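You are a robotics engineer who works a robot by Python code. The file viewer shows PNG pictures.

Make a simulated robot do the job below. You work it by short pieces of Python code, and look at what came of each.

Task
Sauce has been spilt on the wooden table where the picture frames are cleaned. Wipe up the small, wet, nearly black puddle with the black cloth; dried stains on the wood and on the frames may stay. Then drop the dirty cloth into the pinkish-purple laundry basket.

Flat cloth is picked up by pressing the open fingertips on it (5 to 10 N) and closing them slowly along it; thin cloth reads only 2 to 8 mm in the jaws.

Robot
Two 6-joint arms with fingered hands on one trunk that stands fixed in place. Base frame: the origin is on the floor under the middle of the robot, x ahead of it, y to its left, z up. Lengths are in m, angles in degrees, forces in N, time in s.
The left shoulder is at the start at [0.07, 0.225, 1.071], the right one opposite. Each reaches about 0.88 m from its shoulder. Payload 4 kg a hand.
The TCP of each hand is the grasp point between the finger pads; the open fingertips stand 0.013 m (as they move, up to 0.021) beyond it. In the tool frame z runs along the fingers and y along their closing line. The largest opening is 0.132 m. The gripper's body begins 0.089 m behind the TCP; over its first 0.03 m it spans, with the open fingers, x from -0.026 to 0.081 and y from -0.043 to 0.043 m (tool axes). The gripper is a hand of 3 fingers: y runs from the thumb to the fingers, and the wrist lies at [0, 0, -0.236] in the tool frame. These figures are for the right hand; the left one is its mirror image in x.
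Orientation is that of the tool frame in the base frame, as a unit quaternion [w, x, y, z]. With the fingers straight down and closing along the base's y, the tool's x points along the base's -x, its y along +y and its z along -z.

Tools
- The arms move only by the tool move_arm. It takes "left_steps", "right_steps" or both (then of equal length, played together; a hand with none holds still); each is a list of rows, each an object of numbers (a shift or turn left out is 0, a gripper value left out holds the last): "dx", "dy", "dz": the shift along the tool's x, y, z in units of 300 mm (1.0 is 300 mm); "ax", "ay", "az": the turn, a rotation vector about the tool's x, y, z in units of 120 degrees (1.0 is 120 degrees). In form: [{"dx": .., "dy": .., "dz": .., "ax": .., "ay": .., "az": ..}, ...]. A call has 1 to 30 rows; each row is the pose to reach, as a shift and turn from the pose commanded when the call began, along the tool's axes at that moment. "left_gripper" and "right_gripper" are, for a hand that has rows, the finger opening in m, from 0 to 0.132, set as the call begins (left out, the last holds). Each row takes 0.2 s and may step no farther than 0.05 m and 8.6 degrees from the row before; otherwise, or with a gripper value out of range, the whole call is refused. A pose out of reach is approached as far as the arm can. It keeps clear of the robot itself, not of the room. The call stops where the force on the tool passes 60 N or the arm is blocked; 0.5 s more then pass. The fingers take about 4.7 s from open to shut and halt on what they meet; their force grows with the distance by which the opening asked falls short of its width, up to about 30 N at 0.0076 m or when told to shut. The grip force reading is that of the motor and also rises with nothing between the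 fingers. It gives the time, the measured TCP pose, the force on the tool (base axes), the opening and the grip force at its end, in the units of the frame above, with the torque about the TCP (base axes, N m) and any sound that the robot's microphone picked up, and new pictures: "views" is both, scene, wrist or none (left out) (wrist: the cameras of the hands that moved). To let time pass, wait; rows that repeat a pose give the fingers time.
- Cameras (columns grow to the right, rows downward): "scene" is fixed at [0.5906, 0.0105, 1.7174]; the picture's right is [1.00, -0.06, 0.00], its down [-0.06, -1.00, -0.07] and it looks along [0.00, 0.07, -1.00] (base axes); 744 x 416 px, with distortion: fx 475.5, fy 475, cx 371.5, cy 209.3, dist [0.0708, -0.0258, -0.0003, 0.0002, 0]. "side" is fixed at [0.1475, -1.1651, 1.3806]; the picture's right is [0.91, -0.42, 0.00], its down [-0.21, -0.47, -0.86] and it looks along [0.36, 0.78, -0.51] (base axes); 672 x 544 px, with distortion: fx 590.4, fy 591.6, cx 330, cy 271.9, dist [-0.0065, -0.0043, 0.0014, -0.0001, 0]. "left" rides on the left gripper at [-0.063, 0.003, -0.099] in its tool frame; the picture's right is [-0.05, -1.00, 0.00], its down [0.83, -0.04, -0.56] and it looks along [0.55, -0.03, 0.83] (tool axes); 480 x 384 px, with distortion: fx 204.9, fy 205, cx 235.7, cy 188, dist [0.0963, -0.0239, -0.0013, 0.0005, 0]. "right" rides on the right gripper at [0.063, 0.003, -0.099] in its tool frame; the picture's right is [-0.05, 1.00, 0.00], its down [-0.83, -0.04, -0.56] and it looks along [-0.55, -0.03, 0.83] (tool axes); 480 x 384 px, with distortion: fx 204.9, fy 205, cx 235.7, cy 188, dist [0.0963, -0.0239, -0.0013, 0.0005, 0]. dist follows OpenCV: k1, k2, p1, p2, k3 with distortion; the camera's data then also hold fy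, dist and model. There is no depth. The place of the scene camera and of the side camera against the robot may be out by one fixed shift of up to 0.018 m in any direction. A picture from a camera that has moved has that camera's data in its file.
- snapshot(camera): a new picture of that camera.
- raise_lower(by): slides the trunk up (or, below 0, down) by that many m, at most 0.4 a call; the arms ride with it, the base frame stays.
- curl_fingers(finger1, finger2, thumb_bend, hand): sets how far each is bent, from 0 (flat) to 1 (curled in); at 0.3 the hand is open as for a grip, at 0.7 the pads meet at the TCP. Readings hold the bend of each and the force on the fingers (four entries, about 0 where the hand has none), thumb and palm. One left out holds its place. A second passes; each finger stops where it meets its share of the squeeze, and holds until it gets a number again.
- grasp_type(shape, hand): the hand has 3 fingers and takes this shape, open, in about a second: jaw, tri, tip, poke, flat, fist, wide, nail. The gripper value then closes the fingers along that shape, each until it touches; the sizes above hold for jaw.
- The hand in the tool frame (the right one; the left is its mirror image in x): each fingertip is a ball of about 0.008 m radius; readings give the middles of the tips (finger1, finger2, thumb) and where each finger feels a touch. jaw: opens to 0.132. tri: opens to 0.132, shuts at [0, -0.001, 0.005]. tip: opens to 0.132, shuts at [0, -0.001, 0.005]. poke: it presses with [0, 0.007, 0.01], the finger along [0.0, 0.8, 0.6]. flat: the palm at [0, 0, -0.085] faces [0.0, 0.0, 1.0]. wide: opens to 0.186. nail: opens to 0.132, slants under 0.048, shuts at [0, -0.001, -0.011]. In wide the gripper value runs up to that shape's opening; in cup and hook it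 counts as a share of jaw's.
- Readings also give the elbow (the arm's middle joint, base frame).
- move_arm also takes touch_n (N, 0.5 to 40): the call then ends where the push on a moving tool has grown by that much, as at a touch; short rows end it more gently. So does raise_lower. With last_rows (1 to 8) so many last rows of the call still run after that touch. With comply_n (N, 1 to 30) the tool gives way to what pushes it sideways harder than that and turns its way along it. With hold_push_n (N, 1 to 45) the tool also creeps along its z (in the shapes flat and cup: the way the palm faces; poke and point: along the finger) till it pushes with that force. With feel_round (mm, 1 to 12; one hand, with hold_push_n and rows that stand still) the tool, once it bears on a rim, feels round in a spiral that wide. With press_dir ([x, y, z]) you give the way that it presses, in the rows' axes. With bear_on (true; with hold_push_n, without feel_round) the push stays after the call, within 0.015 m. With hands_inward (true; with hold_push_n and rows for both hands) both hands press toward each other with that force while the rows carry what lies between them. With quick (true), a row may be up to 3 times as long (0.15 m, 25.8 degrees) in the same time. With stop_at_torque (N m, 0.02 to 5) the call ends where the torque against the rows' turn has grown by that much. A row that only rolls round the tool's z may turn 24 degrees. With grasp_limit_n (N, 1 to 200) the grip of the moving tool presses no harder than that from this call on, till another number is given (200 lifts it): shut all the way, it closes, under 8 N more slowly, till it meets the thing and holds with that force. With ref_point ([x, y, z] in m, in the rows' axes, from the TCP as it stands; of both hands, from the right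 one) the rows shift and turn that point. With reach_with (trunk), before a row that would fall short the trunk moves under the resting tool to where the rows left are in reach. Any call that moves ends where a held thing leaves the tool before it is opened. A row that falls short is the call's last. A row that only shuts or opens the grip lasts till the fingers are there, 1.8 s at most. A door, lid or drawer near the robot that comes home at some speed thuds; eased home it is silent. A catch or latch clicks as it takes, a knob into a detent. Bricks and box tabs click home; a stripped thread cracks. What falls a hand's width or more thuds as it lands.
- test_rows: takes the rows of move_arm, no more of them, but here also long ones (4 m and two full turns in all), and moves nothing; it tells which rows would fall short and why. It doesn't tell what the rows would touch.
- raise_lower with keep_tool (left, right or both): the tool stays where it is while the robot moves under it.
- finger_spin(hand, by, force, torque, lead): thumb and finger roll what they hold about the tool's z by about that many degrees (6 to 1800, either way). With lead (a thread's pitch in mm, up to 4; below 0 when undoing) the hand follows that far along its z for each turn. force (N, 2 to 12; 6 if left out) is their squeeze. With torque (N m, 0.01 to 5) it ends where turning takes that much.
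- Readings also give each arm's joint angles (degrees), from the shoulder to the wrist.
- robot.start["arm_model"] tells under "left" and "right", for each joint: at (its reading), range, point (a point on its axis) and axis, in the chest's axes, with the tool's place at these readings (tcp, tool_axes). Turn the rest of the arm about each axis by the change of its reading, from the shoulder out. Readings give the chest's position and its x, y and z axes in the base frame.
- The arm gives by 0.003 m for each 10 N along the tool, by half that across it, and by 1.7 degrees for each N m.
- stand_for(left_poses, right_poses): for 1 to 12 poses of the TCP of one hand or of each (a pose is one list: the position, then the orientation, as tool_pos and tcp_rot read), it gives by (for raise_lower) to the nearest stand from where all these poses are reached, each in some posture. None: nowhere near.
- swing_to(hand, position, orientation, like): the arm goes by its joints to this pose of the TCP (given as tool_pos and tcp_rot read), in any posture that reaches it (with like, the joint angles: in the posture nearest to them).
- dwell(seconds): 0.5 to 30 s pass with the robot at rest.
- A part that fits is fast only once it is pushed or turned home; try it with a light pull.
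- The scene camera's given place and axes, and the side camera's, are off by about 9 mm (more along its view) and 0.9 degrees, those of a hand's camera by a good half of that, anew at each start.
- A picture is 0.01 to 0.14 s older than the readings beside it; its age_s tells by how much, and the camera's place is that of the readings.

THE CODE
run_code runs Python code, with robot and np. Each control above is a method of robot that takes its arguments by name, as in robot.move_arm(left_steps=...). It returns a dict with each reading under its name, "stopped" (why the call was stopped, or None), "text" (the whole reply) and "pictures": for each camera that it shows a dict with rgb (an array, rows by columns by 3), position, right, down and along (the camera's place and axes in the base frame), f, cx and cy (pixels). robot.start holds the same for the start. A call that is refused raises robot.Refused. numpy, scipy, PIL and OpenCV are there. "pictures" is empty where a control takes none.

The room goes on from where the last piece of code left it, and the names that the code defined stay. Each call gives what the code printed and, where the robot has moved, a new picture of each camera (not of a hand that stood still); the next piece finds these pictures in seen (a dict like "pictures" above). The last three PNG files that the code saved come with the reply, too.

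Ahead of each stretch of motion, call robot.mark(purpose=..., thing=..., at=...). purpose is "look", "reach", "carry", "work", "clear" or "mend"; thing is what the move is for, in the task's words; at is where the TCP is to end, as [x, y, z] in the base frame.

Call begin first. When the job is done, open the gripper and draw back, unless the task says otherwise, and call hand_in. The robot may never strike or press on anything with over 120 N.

Request:
begin()

```text
The code runs in /workdir/runs/start0.
t: 0.0
left_tool_pos: [0.5809, 0.2692, 1.0168]
left_tcp_rot: [0.001, 0.001, 1.0, -0.001]
left_contact_force: [-0.9, -0.6, -0.7]
left_torque: [0.02, -0.01, -0.02]
left_grip_width: 0.1321
left_grip_force: 0.0
left_shape: jaw
left_bend: [0.3, 0.3, 0.3]
left_finger forces: [0.0, 0.1, 0.1, 0.0, 0.0, 0.1]
left_fingertips: [[-0.0123, 0.0736, 0.0056], [0.0123, 0.0739, 0.0049], [-0.0002, -0.0747, 0.0039]]
left_joint angles: [152.1, 6.3, 0.0, 81.1, -5.8, -69.9, 88.8]
left_elbow: [0.2468, 0.2609, 1.3402]
right_tool_pos: [0.6126, -0.1535, 1.067]
right_tcp_rot: [-0.001, 0.002, 1.0, -0.001]
right_contact_force: [0.1, 0.0, 0.2]
right_torque: [0.0, 0.01, 0.02]
right_grip_width: 0.1319
right_grip_force: 0.0
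right_shape: jaw
right_bend: [0.3, 0.3, 0.3]
right_finger forces: [0.1, 0.0, 0.1, 0.0, 0.1, 0.0]
right_fingertips: [[0.0114, 0.074, 0.0049], [-0.0122, 0.0744, 0.0047], [0.0002, -0.0754, 0.0042]]
right_joint angles: [146.9, -8.5, 0.0, 63.3, 7.1, -82.3, -85.9]
right_elbow: [0.2702, -0.1756, 1.3235]
trunk travel left (down, up): [-0.604, 0.236]
chest position: [0.0212, -0.0007, 1.0707]
chest axes: [[0.9998, 0.0, -0.0192], [0.0, 1.0, 0.0], [0.0192, 0.0, 0.9998]]
at 0 s; pictures: scene, right, left, side
```

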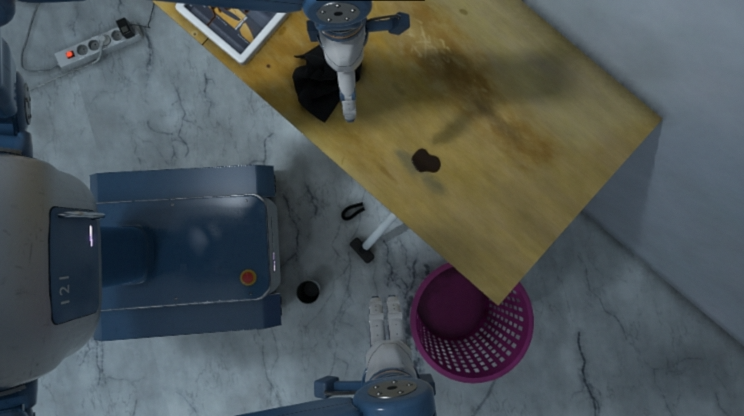

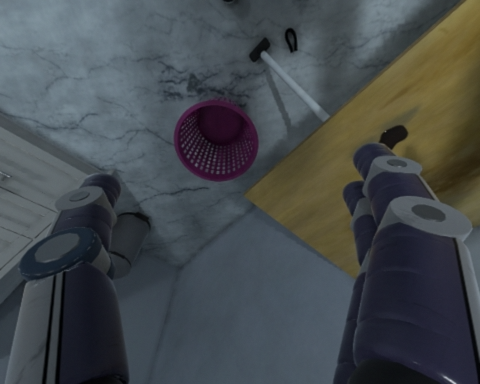

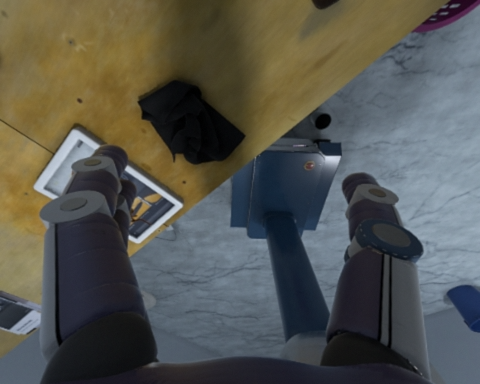

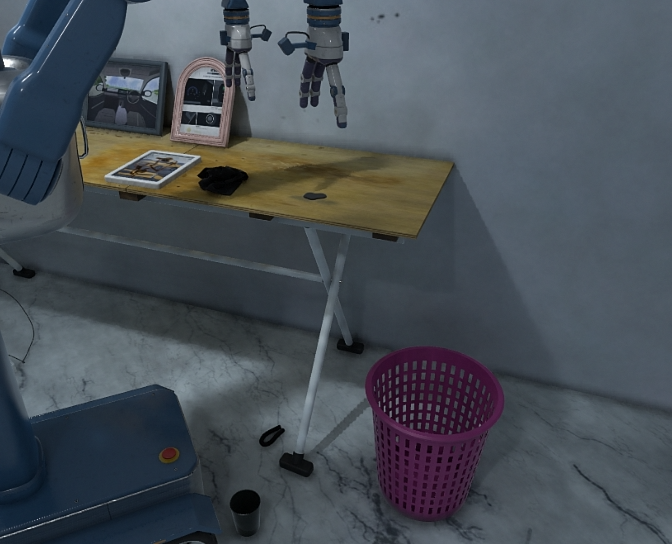

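```python
import cv2, numpy as np
from PIL import Image
print(robot.start.keys())
P=robot.start['pictures']
for k,v in P.items():
    print(k,{a:(b if a!='rgb' else b.shape) for a,b in v.items()})
print(robot.start['arm_model'])
def crop(p,box,s,name,gain=1.0):
    im=p['rgb'][box[1]:box[3],box[0]:box[2]].astype(float)
    if gain!=1: im=255*(im/255)**(1/gain)
    im=cv2.resize(im.clip(0,255).astype(np.uint8),None,fx=s,fy=s,interpolation=cv2.INTER_CUBIC)
    Image.fromarray(im).save(name)
crop(P['scene'],(260,0,560,220),4,'a.png',1.5)
crop(P['side'],(160,130,470,260),4,'b.png',1.5)
crop(P['left'],(110,0,360,200),4,'c.png',1.8)
```

```text
dict_keys(['stopped', 'text', 't', 'left_tool_pos', 'left_tcp_rot', 'left_contact_force', 'left_torque', 'left_grip_width', 'left_grip_force', 'left_shape', 'left_bend', 'left_finger forces', 'left_fingertips', 'left_joint angles', 'left_elbow', 'right_tool_pos', 'right_tcp_rot', 'right_contact_force', 'right_torque', 'right_grip_width', 'right_grip_force', 'right_shape', 'right_bend', 'right_finger forces', 'right_fingertips', 'right_joint angles', 'right_elbow', 'trunk travel left (down, up)', 'chest position', 'chest axes', 'pictures', 'arm_model'])
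scene {'position': array([0.5906, 0.0105, 1.7174]), 'right': array([ 0.9982, -0.0597,  0.    ]), 'down': array([-0.0595, -0.9954, -0.075 ]), 'along': array([ 0.0045,  0.0749, -0.9972]), 'f': 475.5, 'cx': 371.5, 'cy': 209.3, 'fy': 475.0, 'dist': array([ 0.0708, -0.0258, -0.0003,  0.0002,  0.    ]), 'model': 'radial', 'age_s': 0.094, 'rgb': (416, 744, 3)}
right {'position': array([ 0.5488, -0.149 ,  1.1657]), 'right': array([ 0.0562,  0.9985, -0.0013]), 'down': array([ 0.8304, -0.046 ,  0.5553]), 'along': array([ 0.5544, -0.0322, -0.8316]), 'f': 204.9, 'cx': 235.7, 'cy': 188.0, 'fy': 205.0, 'dist': array([ 0.0963, -0.0239, -0.0013,  0.0005,  0.    ]), 'model': 'radial', 'age_s': 0.035, 'rgb': (384, 480, 3)}
left {'position': array([0.6441, 0.2714, 1.1168]), 'right': array([ 0.0497, -0.9988,  0.0019]), 'down': array([-0.83  , -0.0402,  0.5563]), 'along': array([-0.5555, -0.0292, -0.831 ]), 'f': 204.9, 'cx': 235.7, 'cy': 188.0, 'fy': 205.0, 'dist': array([ 0.0963, -0.0239, -0.0013,  0.0005,  0.    ]), 'model': 'radial', 'age_s': 0.026, 'rgb': (384, 480, 3)}
side {'position': array([ 0.1475, -1.1651,  1.3806]), 'right': array([ 0.9085, -0.4179,  0.    ]), 'down': array([-0.2149, -0.4671, -0.8577]), 'along': array([ 0.3585,  0.7792, -0.5141]), 'f': 590.4, 'cx': 330.0, 'cy': 271.9, 'fy': 591.6, 'dist': array([-0.0065, -0.0043,  0.0014, -0.0001,  0.    ]), 'model': 'radial', 'age_s': 0.036, 'rgb': (544, 672, 3)}
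{'left': {'at': [152.09, 6.32, 0.0, 81.07, -5.82, -69.88, 88.8], 'range': [[-66.0, 170.0], [-23.0, 147.0], [0.0, 0.0], [2.0, 144.0], [-164.0, 164.0], [-115.0, 115.0], [-172.0, 172.0]], 'point': [[0.0494, 0.155, 0.0014], [0.0494, 0.225, 0.0014], [0.0928, 0.2356, 0.0872], [0.2208, 0.2605, 0.274], [0.3266, 0.2655, 0.2711], [0.5319, 0.2692, 0.2046], [0.534, 0.2691, 0.1497]], 'axis': [[0.0, -1.0, 0.0], [-0.8925, 0.0, 0.451], [0.0, 0.0, 0.0], [-0.0496, 0.9939, -0.0982], [-0.9513, -0.0171, 0.3079], [0.0185, -0.9998, 0.0018], [-0.0382, 0.001, 0.9993]], 'slides': [False, False, False, False, False, False, False], 'tcp': [0.5409, 0.2689, -0.0315], 'tool_axes': [[-0.9993, 0.0023, -0.0382], [0.0024, 1.0, -0.001], [0.0382, -0.001, -0.9993]]}, 'right': {'at': [146.93, -8.54, 0.0, 63.34, 7.09, -82.33, -85.93], 'range': [[-66.0, 170.0], [-23.0, 147.0], [0.0, 0.0], [2.0, 144.0], [-164.0, 164.0], [-115.0, 115.0], [-172.0, 172.0]], 'point': [[0.0494, -0.155, 0.0014], [0.0494, -0.225, 0.0014], [0.1001, -0.2107, 0.0825], [0.2438, -0.1771, 0.2561], [0.3473, -0.1664, 0.2759], [0.5616, -0.152, 0.255], [0.5637, -0.152, 0.2001]], 'axis': [[0.0, -1.0, 0.0], [0.8483, 0.0, -0.5294], [0.0, 0.0, 0.0], [-0.0786, 0.9889, -0.1259], [0.9931, 0.0666, -0.0967], [0.0672, -0.9977, 0.0032], [0.0371, -0.0007, -0.9993]], 'slides': [False, False, False, False, False, False, False], 'tcp': [0.5704, -0.1522, 0.0188], 'tool_axes': [[-0.9993, 0.0036, -0.0371], [0.0036, 1.0, -0.0005], [0.0371, -0.0007, -0.9993]]}}
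at 0 s; pictures: a.png, b.png, c.png
```

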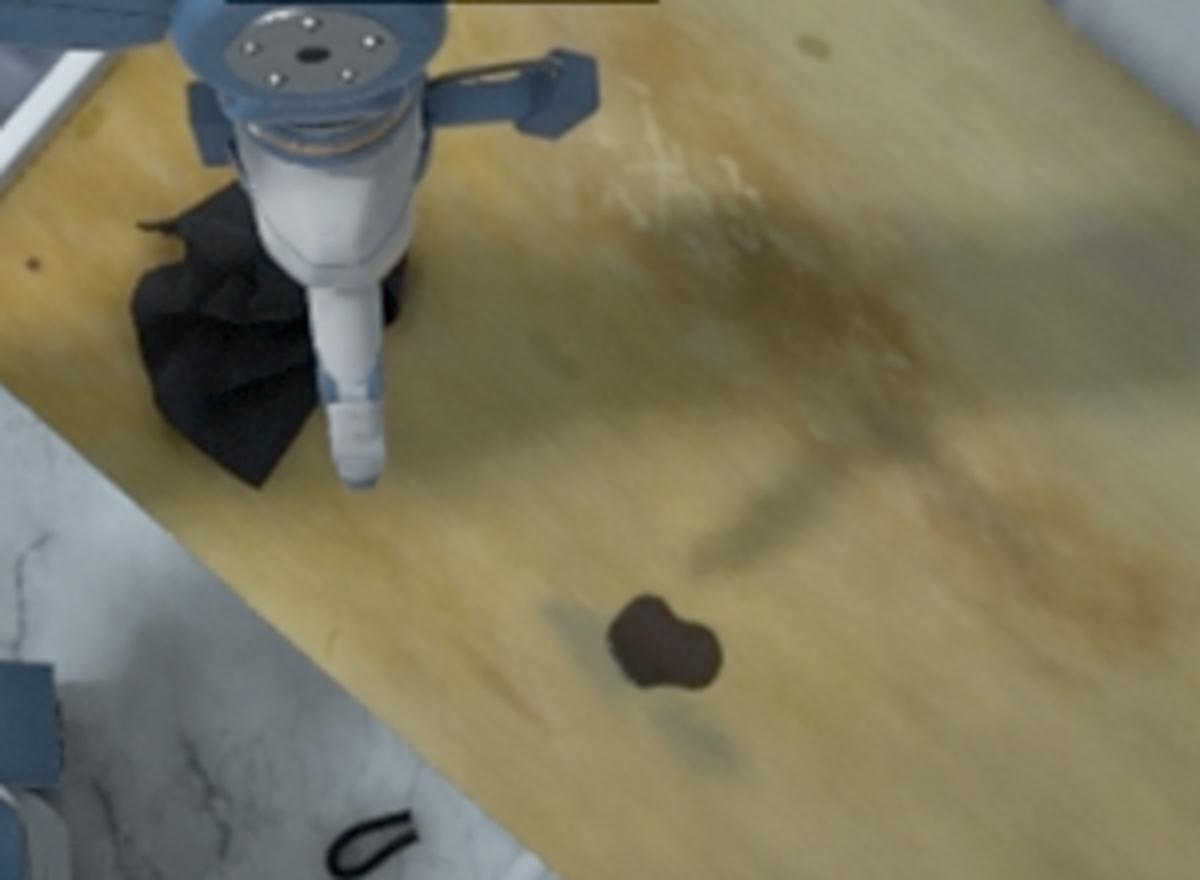

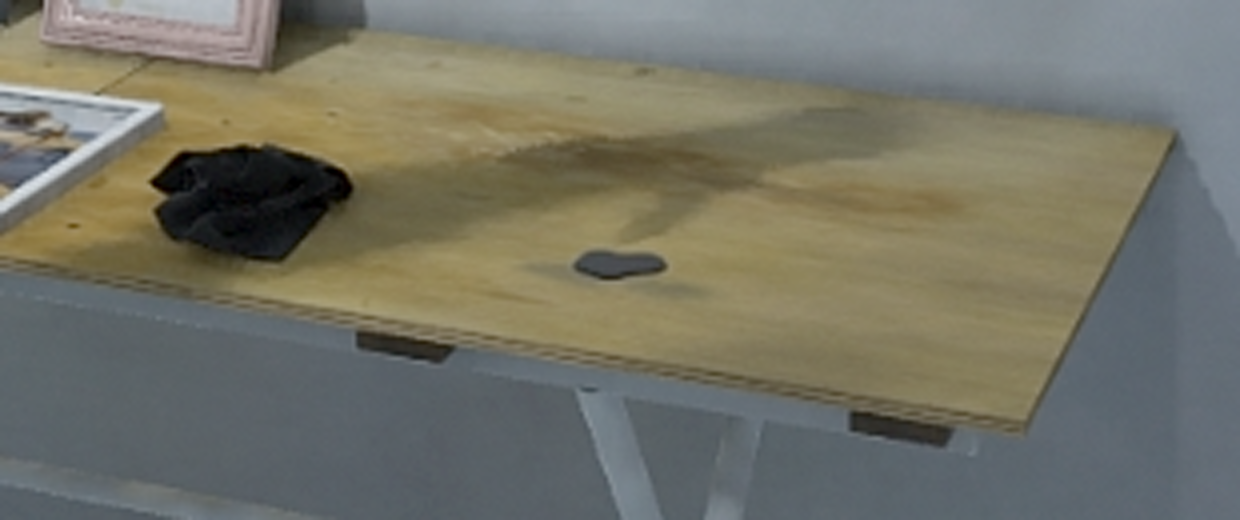

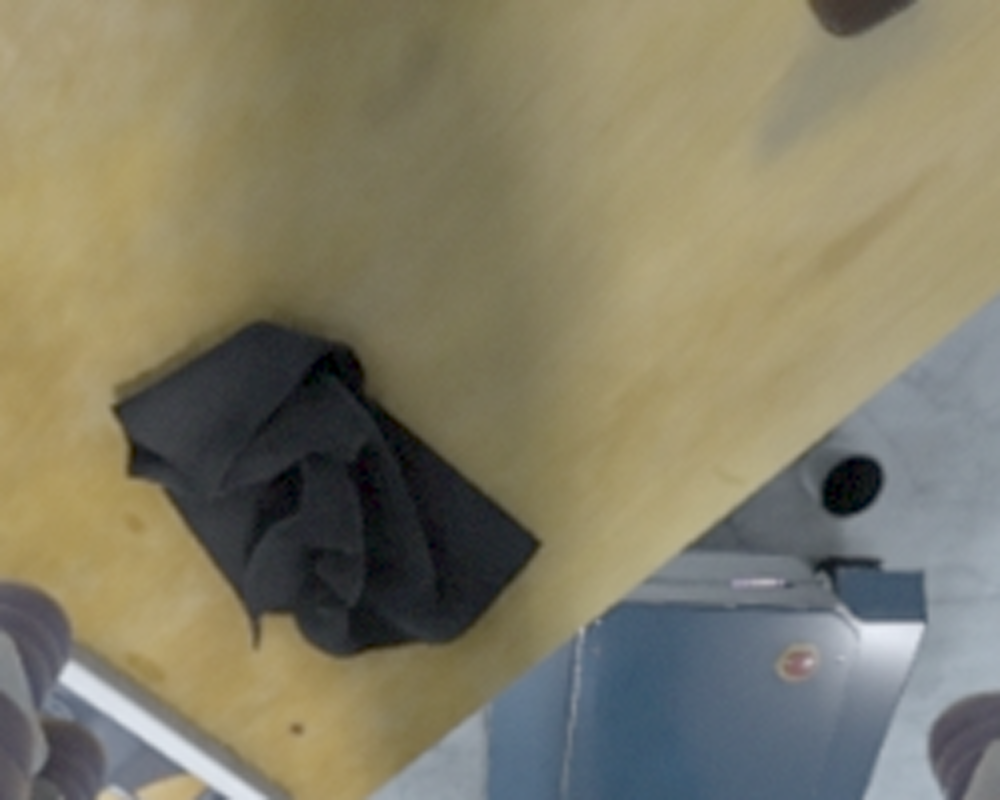

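```python
def ray(p,uv):
    K=np.array([[p['f'],0,p['cx']],[0,p['fy'],p['cy']],[0,0,1]])
    n=cv2.undistortPoints(np.array([[uv]],float),K,p['dist'])[0,0]
    d=p['right']*n[0]+p['down']*n[1]+p['along']
    return np.array(p['position']),d/np.linalg.norm(d)
def tri(obs):
    A=np.zeros((3,3));b=np.zeros(3);R=[ray(p,uv) for p,uv in obs]
    for o,d in R:
        M=np.eye(3)-np.outer(d,d);A+=M;b+=M@o
    x=np.linalg.solve(A,b)
    return x.round(4),[round(float(np.linalg.norm(np.cross(x-o,d))),4) for o,d in R]
def onz(p,uv,z):
    o,d=ray(p,uv);return (o+d*(z-o[2])/d[2]).round(4)
def proj(p,X):
    X=np.atleast_2d(X)-p['position']
    c=np.stack([X@p['right'],X@p['down'],X@p['along']],1)
    K=np.array([[p['f'],0,p['cx']],[0,p['fy'],p['cy']],[0,0,1]])
    return cv2.projectPoints(c,np.zeros(3),np.zeros(3),K,p['dist'])[0][:,0]
sc,sd,L,Rr=P['scene'],P['side'],P['left'],P['right']
A=lambda u,v:(260+(u+.5)/4-.5,(v+.5)/4-.5)
B=lambda u,v:(160+(u+.5)/4-.5,130+(v+.5)/4-.5)
C=lambda u,v:(110+(u+.5)/4-.5,(v+.5)/4-.5)
print('puddle',tri([(sc,A(663,645)),(sd,B(619,264))]), tri([(sc,A(663,645)),(sd,B(619,264)),(Rr,(394,136))]))
print('corner near',tri([(sc,(499,305)),(sd,B(1027,424)),(Rr,(244,195))]),tri([(sc,(499,305)),(sd,B(1027,424))]))
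print('corner far',tri([(sc,(662,120)),(sd,B(1176,131))]))
print('cloth corner',tri([(sc,A(260,488)),(sd,B(283,261)),(L,C(541,544))]),tri([(sd,B(283,261)),(L,C(541,544))]))
print('knot',tri([(sc,A(33,264)),(sd,B(73,226)),(L,C(297,729))]),tri([(sd,B(73,226)),(L,C(297,729))]))
print('estop',tri([(sc,(248,277)),(sd,(169,453)),(L,C(799,663))]))
print('cup',tri([(sc,(308,292)),(sd,(245,501)),(L,C(852,485))]))
crop(sc,(390,240,560,400),5,'a.png',1.3)
crop(sd,(340,330,530,530),4,'b.png',1.3)
crop(Rr,(150,80,430,230),4,'c.png',1.5)
```

```text
puddle (array([0.715 , 0.1758, 0.7449]), [0.0033, 0.0033]) (array([0.7174, 0.1716, 0.7434]), [0.0078, 0.0028, 0.0093])
corner near (array([ 0.8439, -0.1351,  0.7451]), [0.0119, 0.0011, 0.0122]) (array([ 0.8443, -0.1269,  0.7389]), [0.0043, 0.0043])
corner far (array([1.1987, 0.2291, 0.7438]), [0.0032, 0.0032])
cloth corner (array([0.5125, 0.2575, 0.7548]), [0.0112, 0.0027, 0.0104]) (array([0.5129, 0.2489, 0.7544]), [0.0035, 0.0035])
knot (array([0.4012, 0.3813, 0.7488]), [0.0121, 0.0021, 0.0133]) (array([0.4023, 0.371 , 0.7497]), [0.0059, 0.0059])
estop (array([ 0.2139, -0.0784,  0.2626]), [0.0156, 0.005, 0.0131])
cup (array([ 0.3684, -0.1519,  0.0888]), [0.0175, 0.0061, 0.0136])
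at 0 s; pictures: a.png, b.png, c.png
```

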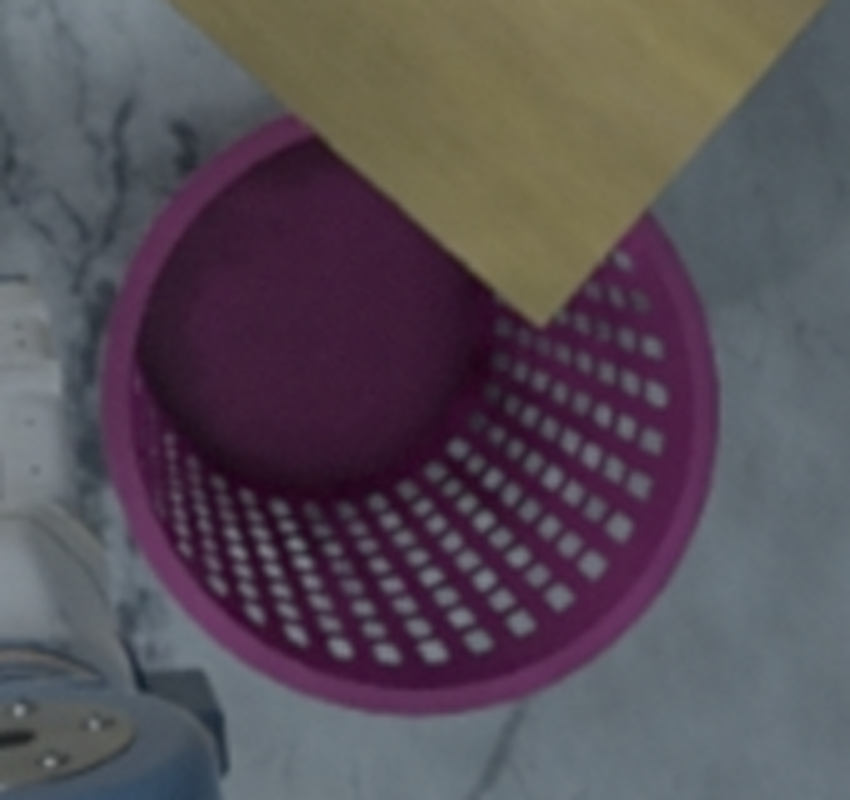

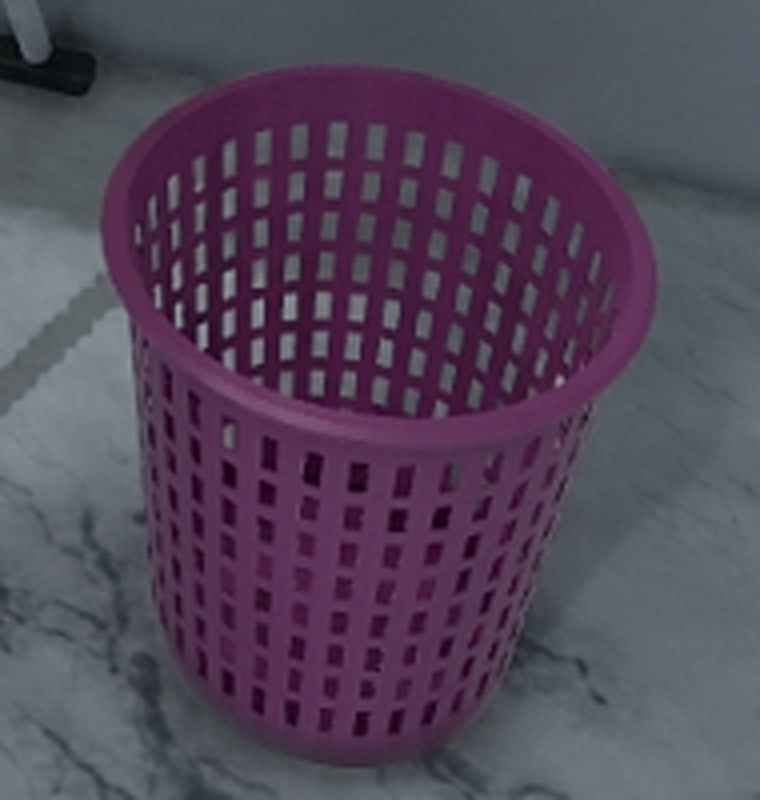

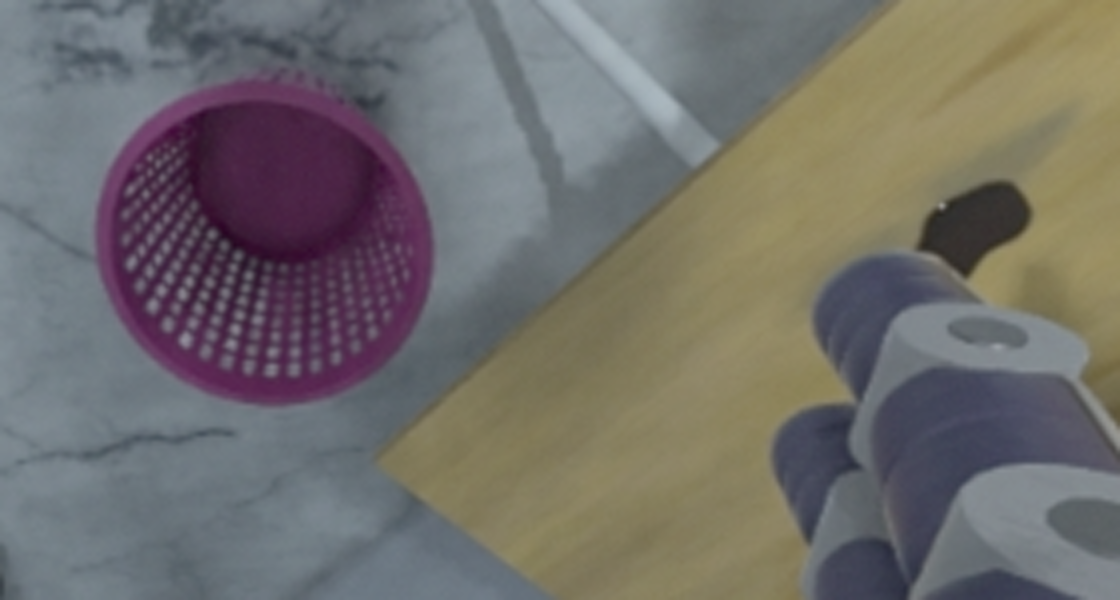

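```python
from scipy.spatial.transform import Rotation as Rot
from scipy.optimize import least_squares
def RQ(q): return Rot.from_quat([q[1],q[2],q[3],q[0]])
def Q(R): q=R.as_quat(); return [float(q[3]),float(q[0]),float(q[1]),float(q[2])]
S=robot.start
def tips(S,h): return RQ(S[h+'_tcp_rot']).apply(np.array(S[h+'_fingertips']))+np.array(S[h+'_tool_pos'])
def cropm(p,box,s,name,pts,gain=1.3):
    im=p['rgb'][box[1]:box[3],box[0]:box[2]].astype(float)
    im=255*(im/255)**(1/gain)
    im=cv2.resize(im.clip(0,255).astype(np.uint8),None,fx=s,fy=s,interpolation=cv2.INTER_CUBIC)
    for u,v in proj(p,np.array(pts,float)):
        cv2.circle(im,(int(round((u-box[0]+.5)*s-.5)),int(round((v-box[1]+.5)*s-.5))),3,(255,0,0),-1)
    Image.fromarray(im).save(name)
T=np.vstack([tips(S,'left'),tips(S,'right')]);print(T)
cropm(sc,(300,60,450,360),4,'a.png',T)
cropm(sd,(200,20,380,140),6,'b.png',T)
f=lambda x0,y0,s:(lambda u,v:(x0+(u+.5)/s-.5,y0+(v+.5)/s-.5))
a,b,c=f(390,240,5),f(340,330,4),f(150,80,4)
rim=[(sc,[a(*t) for t in [(103,400),(410,715),(719,410),(280,122),(655,215),(180,610),(630,625),(160,230)]]),
(sd,[b(*t) for t in [(101,225),(340,66),(657,290),(420,447),(190,368),(580,405),(550,128),(180,108)]]),
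(Rr,[c(*t) for t in [(97,235),(260,80),(434,250),(272,405),(145,355),(385,362),(385,132),(145,125)]])]
for z in (0.38,0.40,0.42,0.44,0.46,0.48):
    out=[]
    for p,pts in rim:
        X=np.array([onz(p,u,z)[:2] for u in pts])
        r=least_squares(lambda q:np.linalg.norm(X-q[:2],axis=1)-q[2],[*X.mean(0),.15])
        out.append(r.x.round(3).tolist())
    print(z,out)
```

```text
[[ 0.59335849  0.34276392  1.01107759]
 [ 0.56875779  0.34311447  1.01172774]
 [ 0.58095824  0.19449209  1.01304967]
 [ 0.60148614 -0.0794649   1.06197448]
 [ 0.62508791 -0.07915895  1.06212657]
 [ 0.61209014 -0.22890683  1.06295152]]
0.38 [[0.854, -0.21, 0.168], [0.843, -0.267, 0.169], [0.862, -0.246, 0.168]]
0.4 [[0.85, -0.207, 0.165], [0.829, -0.285, 0.165], [0.855, -0.244, 0.164]]
0.42 [[0.846, -0.204, 0.163], [0.815, -0.303, 0.162], [0.847, -0.241, 0.16]]
0.44 [[0.842, -0.201, 0.16], [0.802, -0.321, 0.159], [0.839, -0.239, 0.155]]
0.46 [[0.838, -0.197, 0.158], [0.788, -0.339, 0.155], [0.831, -0.236, 0.151]]
0.48 [[0.834, -0.194, 0.155], [0.774, -0.357, 0.152], [0.823, -0.234, 0.147]]
at 0 s; pictures: a.png, b.png
```

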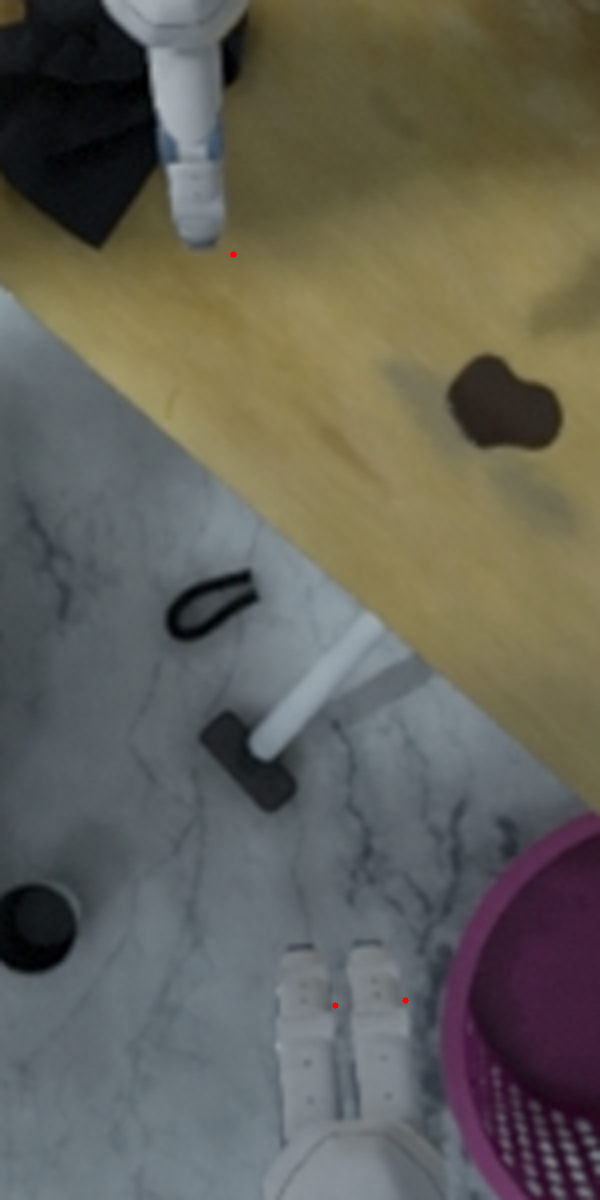

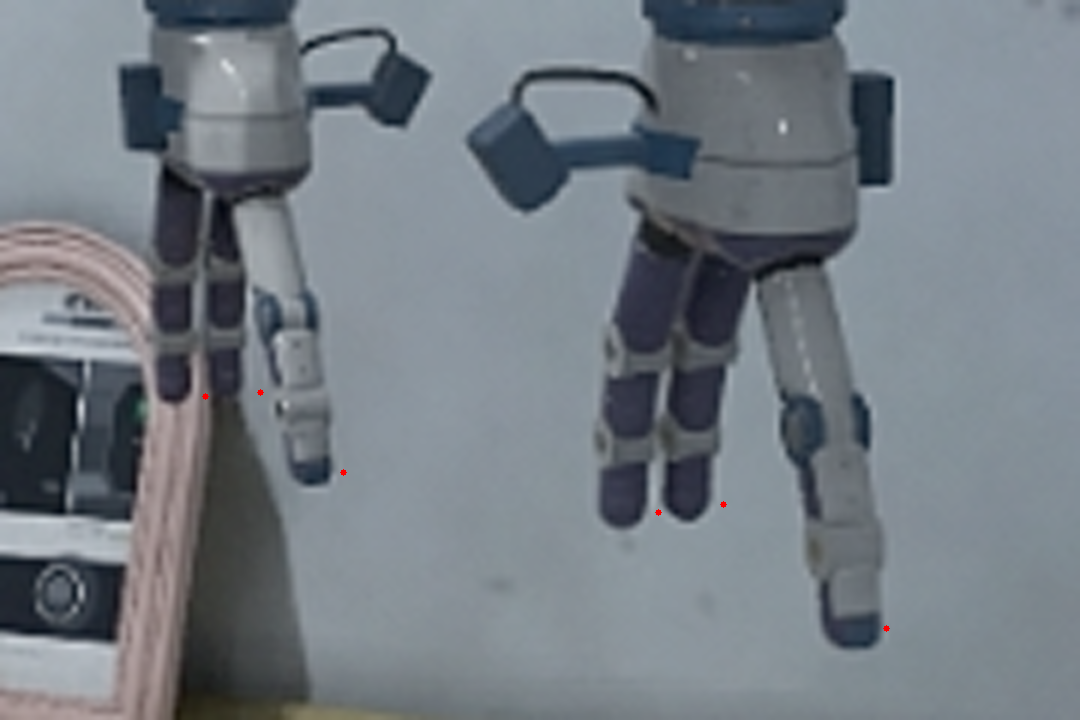

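```python
a2,b2=f(300,60,4),f(200,20,6)
known=[('scene',T[2],a2(199,227)),('scene',T[3],a2(302,967)),('scene',T[4],a2(371,963)),
('side',T[0],b2(227,381)),('side',T[1],b2(174,386)),('side',T[2],b2(311,467)),('side',T[3],b2(622,505)),('side',T[4],b2(687,498)),('side',T[5],b2(852,623))]
pts={'puddle':[('scene',A(663,645)),('side',B(619,264))],
'cn':[('scene',a(541,329)),('side',B(1027,424)),('right',c(377,463))],
'cf':[('scene',(662,120)),('side',B(1176,131))],
'cc':[('scene',A(260,488)),('side',B(283,261)),('left',C(541,544))],
'knot':[('scene',A(33,264)),('side',B(73,226)),('left',C(297,729))],
'estop':[('scene',(248,277)),('side',(169,453)),('left',C(799,663))],
'cup':[('scene',(308,292)),('side',(245,501)),('left',C(852,485))],
'spike':[('scene',A(137,225)),('left',C(256,650))],
'foot':[('scene',a2(262,750)),('side',(299,454)),('right',(263,54))],
'spot':[('scene',A(92,125)),('side',B(99,182)),('left',C(144,668))],
}
names=list(pts); cams=['scene','side','left','right']
def adj(p,x):
    q=dict(p);R=Rot.from_rotvec(x[3:6])
    q['position']=p['position']+x[:3]
    for k in('right','down','along'):q[k]=R.apply(p[k])
    return q
X0=np.concatenate([np.zeros(24)]+[tri([(P[c_],u) for c_,u in pts[n]])[0] for n in names]+[[0.745,0.86,-0.24,0.37,0.168]])
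def res(x):
    Pc={c_:adj(P[c_],x[6*i:6*i+6]) for i,c_ in enumerate(cams)};r=[]
    for i,c_ in enumerate(cams):
        s=(0.011,np.radians(.6)) if i<2 else (0.003,np.radians(.35))
        r+=list(x[6*i:6*i+3]/s[0])+list(x[6*i+3:6*i+6]/s[1])
    for c_,X,u in known:r+=list((proj(Pc[c_],X)[0]-u)/1.0)
    zt=x[-5]
    for j,n in enumerate(names):
        X=x[24+3*j:27+3*j]
        for c_,u in pts[n]:r+=list((proj(Pc[c_],X)[0]-u)/(1.5 if n in('foot','estop','cup') else .7))
        if n in('puddle','cn','cf','knot','spot'):r.append((X[2]-zt)/.001)
    for (p,us),c_ in zip(rim,['scene','side','right']):
        for u in us:
            o,d=ray(Pc[c_],u);X=o+d*(x[-2]-o[2])/d[2]
            r.append((np.linalg.norm(X[:2]-x[-4:-2])-x[-1])/.005)
    return np.array(r)
sol=least_squares(res,X0,x_scale=.01);x=sol.x
print(sol.cost,len(sol.fun));print(x[:24].reshape(4,6).round(4))
for j,n in enumerate(names):print(n,x[24+3*j:27+3*j].round(4))
print('zt, basket',x[-5:].round(4))
CAL={c_:x[6*i:6*i+6] for i,c_ in enumerate(cams)}
Pc={c_:adj(P[c_],CAL[c_]) for c_ in cams}
zt=x[-5]
print('puddle outline',[onz(Pc['scene'],A(*u),zt)[:2].tolist() for u in[(608,635),(648,594),(680,620),(722,655),(700,689),(642,688)]])
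print('cloth outline',[onz(Pc['left'],C(*u),zt+.008)[:2].tolist() for u in[(113,408),(262,320),(350,347),(541,544),(450,640),(335,656),(250,610),(130,475)]])
print('cloth ridge',[onz(Pc['left'],C(*u),zt+.035)[:2].tolist() for u in[(330,460),(340,560),(340,380),(220,490)]])
print('edge',onz(Pc['scene'],A(0,382),zt),onz(Pc['scene'],A(555,875),zt))
print('frame',[onz(Pc['left'],u,zt+.015) for u in[(76,128),(183,205),(35,187)]], onz(Pc['scene'],(242,62),zt+.015))
crop(L,(125,65,260,180),8,'a.png',2.4)
crop(sd,(185,155,260,205),12,'b.png',2.4)
crop(sc,(280,35,380,130),9,'c.png',2.4)
```

```text
11.73382724171853 125
[[ 0.0083  0.0012  0.0048 -0.0204 -0.0038 -0.0017]
 [ 0.0045 -0.0011  0.0023 -0.0041 -0.0005 -0.0049]
 [ 0.0043  0.0036  0.0017  0.0028 -0.006  -0.0016]
 [-0.0001 -0.0001 -0.001   0.0021  0.0009  0.001 ]]
puddle [0.7246 0.1584 0.746 ]
cn [ 0.8505 -0.1453  0.7455]
cf [1.2079 0.2109 0.7459]
cc [0.5216 0.2518 0.7494]
knot [0.4116 0.375  0.7458]
estop [ 0.2229 -0.0895  0.2581]
cup [ 0.3785 -0.165   0.0837]
spike [0.4692 0.3838 0.768 ]
foot [ 0.5839 -0.0282  0.0231]
spot [0.4455 0.4463 0.746 ]
zt, basket [ 0.7458  0.8753 -0.2469  0.346   0.1744]
puddle outline [[0.6964, 0.1653], [0.7184, 0.1853], [0.734, 0.1708], [0.7544, 0.1513], [0.7419, 0.1344], [0.7121, 0.1367]]
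cloth outline [[0.568, 0.4307], [0.6035, 0.3668], [0.5965, 0.3336], [0.5222, 0.2524], [0.4727, 0.2932], [0.4611, 0.3496], [0.4831, 0.3877], [0.5419, 0.4298]]
cloth ridge [[0.5606, 0.3398], [0.5203, 0.3387], [0.5893, 0.3337], [0.5463, 0.3844]]
edge [0.391  0.3152 0.7458] [0.6611 0.043  0.7458]
frame [array([0.5198, 0.5382, 0.7608]), array([0.362 , 0.3774, 0.7608]), array([0.3951, 0.6578, 0.7608])] [0.3625 0.3801 0.7608]
at 0 s; pictures: a.png, b.png, c.png
```

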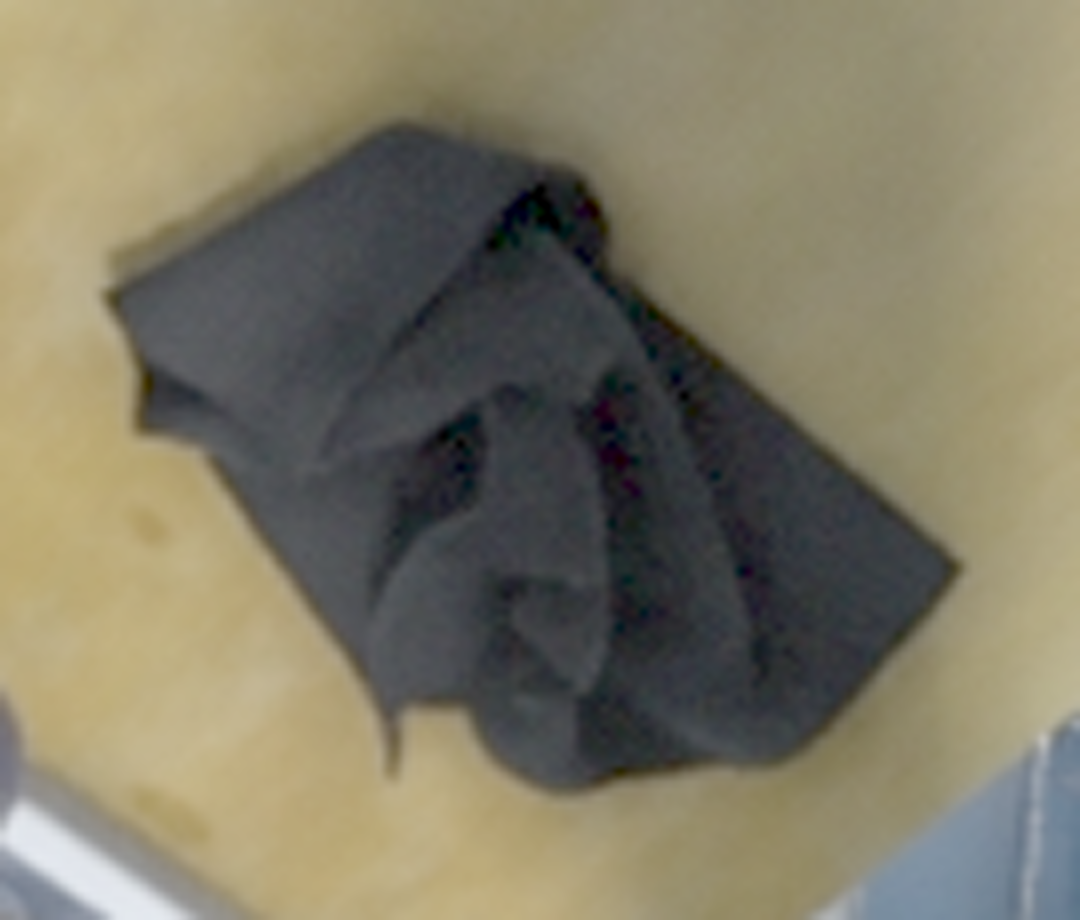

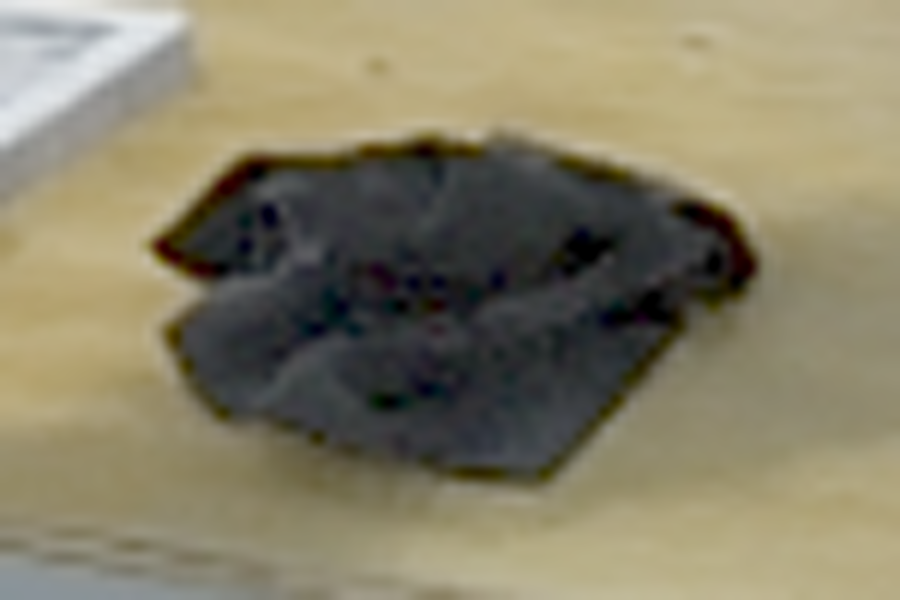

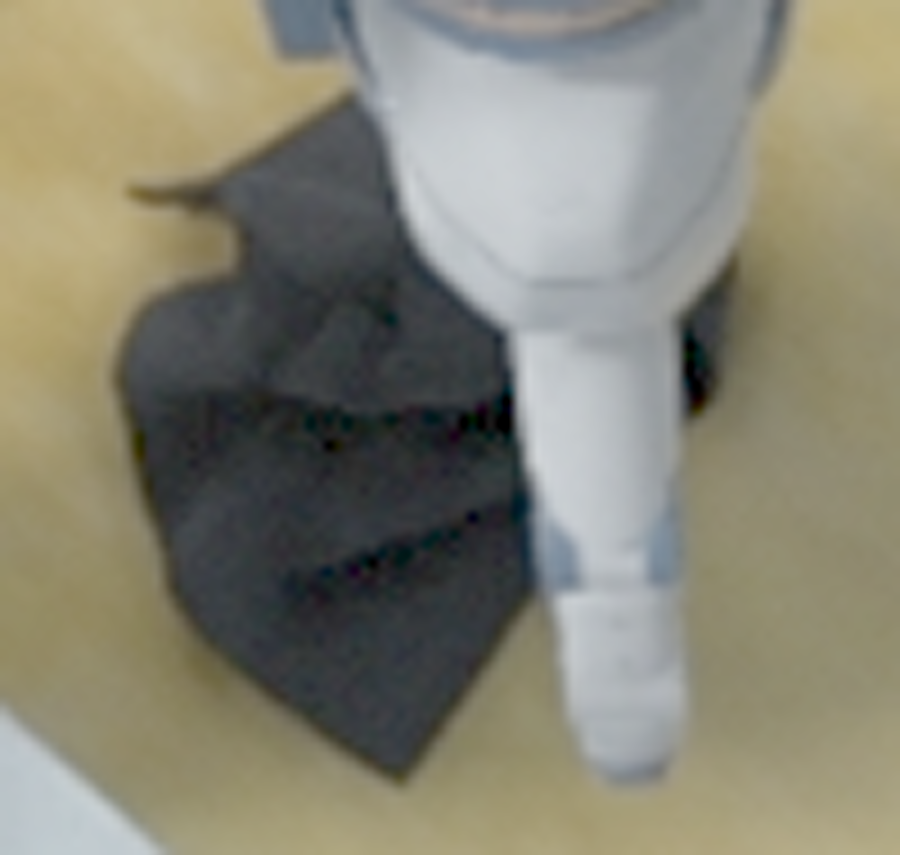

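```python
AM=S['arm_model']
def fk(h,q,st=None,dz=0,full=False):
    st=st or S;m=AM[h]
    R=np.eye(3);t=np.zeros(3);ps=[]
    for i in range(7):
        p=np.array(m['point'][i]);ax=np.array(m['axis'][i]);ps.append(R@p+t)
        if np.linalg.norm(ax)<.5: continue
        Ri=Rot.from_rotvec(ax/np.linalg.norm(ax)*np.radians(q[i]-m['at'][i])).as_matrix()
        t=t+R@(p-Ri@p);R=R@Ri
    Cx=np.array(st['chest axes']).T;cp=np.array(st['chest position'])+[0,0,dz]
    pos=Cx@(R@np.array(m['tcp'])+t)+cp;Rt=Rot.from_matrix(Cx@R@np.array(m['tool_axes']).T)
    if full: return pos,Rt,np.array([Cx@p+cp for p in ps])
    return pos,Rt
idx=[0,1,3,4,5,6]
def ik(h,pos,R,q0,st=None,dz=0):
    rg=np.array(AM[h]['range'])[idx]
    def r(y):
        q=np.zeros(7);q[idx]=y;p,Rt=fk(h,q,st,dz)
        return np.r_[p-pos,0.2*(Rt*R.inv()).as_rotvec()]
    s=least_squares(r,np.clip(np.array(q0)[idx],rg[:,0]+.01,rg[:,1]-.01),bounds=(rg[:,0],rg[:,1]))
    q=np.zeros(7);q[idx]=s.x
    return q.round(1),round(float(np.linalg.norm(s.fun)),4)
print(fk('left',S['left_joint angles'],full=True))
Rd=RQ([0,0,1,0])
def tilt(t,head=0,yaw=0):
    h=np.radians(head)
    return Rot.from_rotvec(np.radians(t)*np.array([np.sin(h),-np.cos(h),0]))*Rot.from_euler('z',yaw,degrees=True)*Rd
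q0=S['left_joint angles']
for t in (0,10,15,20):
    for p in ([.53,.34,.76],[.725,.23,.762],[.725,.08,.762],[.75,.1,.762]):
        print(t,p,ik('left',np.array(p),tilt(t),q0))
for p,t,hd in [([.82,-.19,.5],88,-46),([.81,-.185,.5],85,-46),([.80,-.18,.5],75,-46),([.80,-.20,.5],85,-52),([.79,-.17,.45],65,-46)]:
    r=robot.stand_for(left_poses=[p+Q(tilt(t,hd,hd))]);print(p,t,r['text'])
r=robot.stand_for(right_poses=[[.86,-.27,.55]+Q(tilt(55,0,0))]);print(r['text'])
```

```text
(array([0.56115881, 0.26802958, 1.02875509]), Rotation.from_matrix(array([[-0.99982926,  0.00244954,  0.01831532],
                            [ 0.00242976,  0.99999644, -0.00110211],
                            [-0.01831796, -0.00105742, -0.99983165]])), array([[0.070617  , 0.1543    , 1.07115124],
       [0.070617  , 0.2243    , 1.07115124],
       [0.11564258, 0.23486644, 1.15611192],
       [0.24717543, 0.25968809, 1.34044759],
       [0.35289795, 0.26466683, 1.33548165],
       [0.55685651, 0.26834297, 1.26498367],
       [0.55786415, 0.26823986, 1.21005363]]))
0 [0.53, 0.34, 0.76] (array([129.3,  20.6,   0. ,  94.2, -22.6, -35.4,  92.5]), 0.0)
0 [0.725, 0.23, 0.762] (array([ 88.9,   0.5,   0. ,  10.7,   0. , -75.9,  89.5]), 0.0102)
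0 [0.725, 0.08, 0.762] (array([ 88.9, -12.4,   0. ,  10.7,  -0.3, -73.8, 102.5]), 0.0203)
0 [0.75, 0.1, 0.762] (array([ 88.8, -10.3,   0. ,  10.7,  -0.2, -70.9, 100.4]), 0.0337)
10 [0.53, 0.34, 0.76] (array([133.6,  24.9,   0. , 104. , -39.3, -21.6, 106.1]), 0.0)
10 [0.725, 0.23, 0.762] (array([ 1.04e+02,  6.00e-01,  0.00e+00,  4.25e+01, -1.00e-01, -5.15e+01,
        8.95e+01]), 0.0)
10 [0.725, 0.08, 0.762] (array([ 97.6, -13.6,   0. ,  28.9,  -0.7, -58.8, 103.9]), 0.0)
10 [0.75, 0.1, 0.762] (array([ 88.4, -11. ,   0. ,  10.7,  -2.4, -66.2, 101.6]), 0.008)
15 [0.53, 0.34, 0.76] (array([135.1,  27.5,   0. , 108.4, -57.3, -16. , 122. ]), 0.0)
15 [0.725, 0.23, 0.762] (array([ 1.087e+02,  6.000e-01,  0.000e+00,  5.340e+01, -1.000e-01,
       -4.030e+01,  8.940e+01]), 0.0)
15 [0.725, 0.08, 0.762] (array([ 1.047e+02, -1.460e+01,  0.000e+00,  4.400e+01, -1.000e-01,
       -4.570e+01,  1.047e+02]), 0.0)
15 [0.75, 0.1, 0.762] (array([ 96.5, -11.6,   0. ,  27.7,  -2.1, -54.1, 102.7]), 0.0)
20 [0.53, 0.34, 0.76] (array([136.2,  30.3,   0. , 112.4, -87.5, -12.9, 149.7]), 0.0)
20 [0.725, 0.23, 0.762] (array([112. ,   0.7,   0. ,  61.7,  -0. , -30.3,  89.4]), 0.0)
20 [0.725, 0.08, 0.762] (array([108.9, -15.7,   0. ,  53.8,  -0.5, -35.2, 106.1]), 0.0)
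20 [0.75, 0.1, 0.762] (array([103.5, -12.5,   0. ,  42.9,  -2.2, -40.7, 104. ]), 0.0)
[0.82, -0.19, 0.5] 88 by: None
[0.81, -0.185, 0.5] 85 by: None
[0.8, -0.18, 0.5] 75 by: None
[0.8, -0.2, 0.5] 85 by: None
[0.79, -0.17, 0.45] 65 by: None
by: -0.4
at 0 s; pictures: scene, side
```

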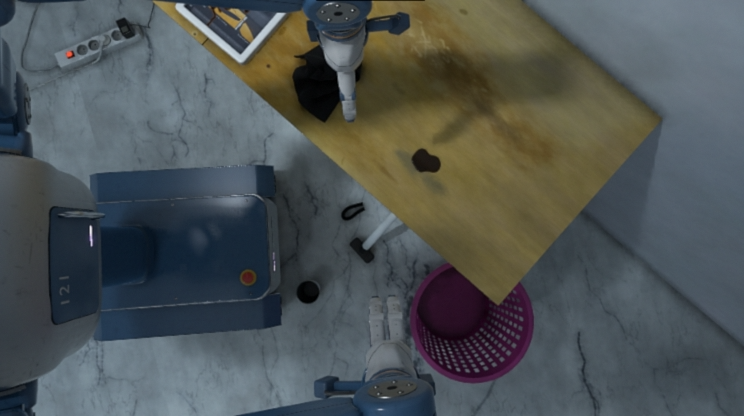

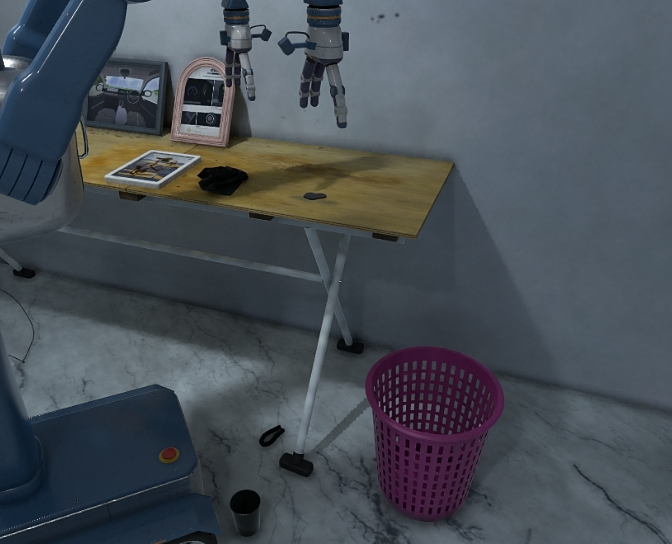

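```python
def stfix(r,h='left'):
    # chest frame that makes the model agree with the measured tool
    p,Rt=fk(h,r[h+'_joint angles'],r)
    Rm=RQ(r[h+'_tcp_rot'])*Rt.inv()
    return {'chest axes':Rm.apply(np.array(r['chest axes'])),'chest position':Rm.apply(np.array(r['chest position'])-p)+np.array(r[h+'_tool_pos'])}
S2=stfix(S);print(S2,stfix(S,'right'))
for p,t,hd in [([.82,-.19,.5],88,-46),([.80,-.17,.5],85,-46),([.78,-.18,.5],85,-55),([.78,-.15,.5],85,-46),([.76,-.15,.5],85,-50),([.76,-.2,.5],85,-65),([.82,-.19,.9],88,-46),([.80,-.17,.9],88,-46),([.78,-.2,.9],88,-60)]:
    r=robot.stand_for(left_poses=[p+Q(tilt(t,hd,hd))]);print(p,t,r['text'],ik('left',np.array(p),tilt(t,hd,hd),[100,-20,0,20,80,-25,100],S2,dz=p[2]-1.02))
for p,t,hd in [([.53,.30,.77],70,80),([.725,.158,.765],60,50),([.725,.158,.765],70,60),([.87,-.27,.6],55,0),([.87,-.27,.6],45,0),([.87,-.27,.6],80,0)]:
    r=robot.stand_for(right_poses=[p+Q(tilt(t,hd,hd))]);print('R',p,t,r['text'])
```

```text
{'chest axes': array([[ 9.99353477e-01,  3.97698334e-04, -3.55126637e-02],
       [-4.29963868e-04,  9.99999502e-01, -9.00742085e-04],
       [ 3.55122878e-02,  9.15428897e-04,  9.99353150e-01]]), 'chest position': array([4.18131455e-02, 2.84425317e-04, 1.06779268e+00])} {'chest axes': array([[ 9.99192764e-01,  3.57985683e-04, -3.97790530e-02],
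       [-4.44749009e-04,  9.99997542e-01, -2.17212782e-03],
       [ 3.97781777e-02,  2.18806609e-03,  9.99190467e-01]]), 'chest position': array([ 0.04152682, -0.00143357,  1.07058537])}
[0.82, -0.19, 0.5] 88 by: None (array([ 88. , -22.5,   0. ,   2. ,  94.3, -26.5,  -6.9]), 0.0214)
[0.8, -0.17, 0.5] 85 by: None (array([116.1, -23. ,   0. ,  52.5, 131.4, -39.6, -40.5]), 0.0145)
[0.78, -0.18, 0.5] 85 by: None (array([116.9, -23. ,   0. ,  54.1, 125.7, -45.6, -37.2]), 0.0045)
[0.78, -0.15, 0.5] 85 by: -0.4 (array([122. , -23. ,   0. ,  64.1, 136.1, -45.3, -45.1]), 0.0143)
[0.76, -0.15, 0.5] 85 by: -0.4 (array([124.2, -23. ,   0. ,  68.6, 134.1, -50.1, -44.7]), 0.0124)
[0.76, -0.2, 0.5] 85 by: None (array([114. , -22.5,   0. ,  48.5, 115.9, -51.1, -30.6]), 0.0)
[0.82, -0.19, 0.9] 88 by: None (array([ 88. , -22.5,   0. ,   2. ,  94.3, -26.5,  -6.9]), 0.0214)
[0.8, -0.17, 0.9] 88 by: None (array([114.8, -23. ,   0. ,  52.6, 136. , -42.2, -45. ]), 0.0142)
[0.78, -0.2, 0.9] 88 by: None (array([111.4, -23. ,   0. ,  45.6, 122.6, -47.3, -35. ]), 0.0)
R [0.53, 0.3, 0.77] 70 by: None
R [0.725, 0.158, 0.765] 60 by: None
R [0.725, 0.158, 0.765] 70 by: None
R [0.87, -0.27, 0.6] 55 by: -0.3
R [0.87, -0.27, 0.6] 45 by: None
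R [0.87, -0.27, 0.6] 80 by: -0.4
at 0 s; pictures: scene, side
```

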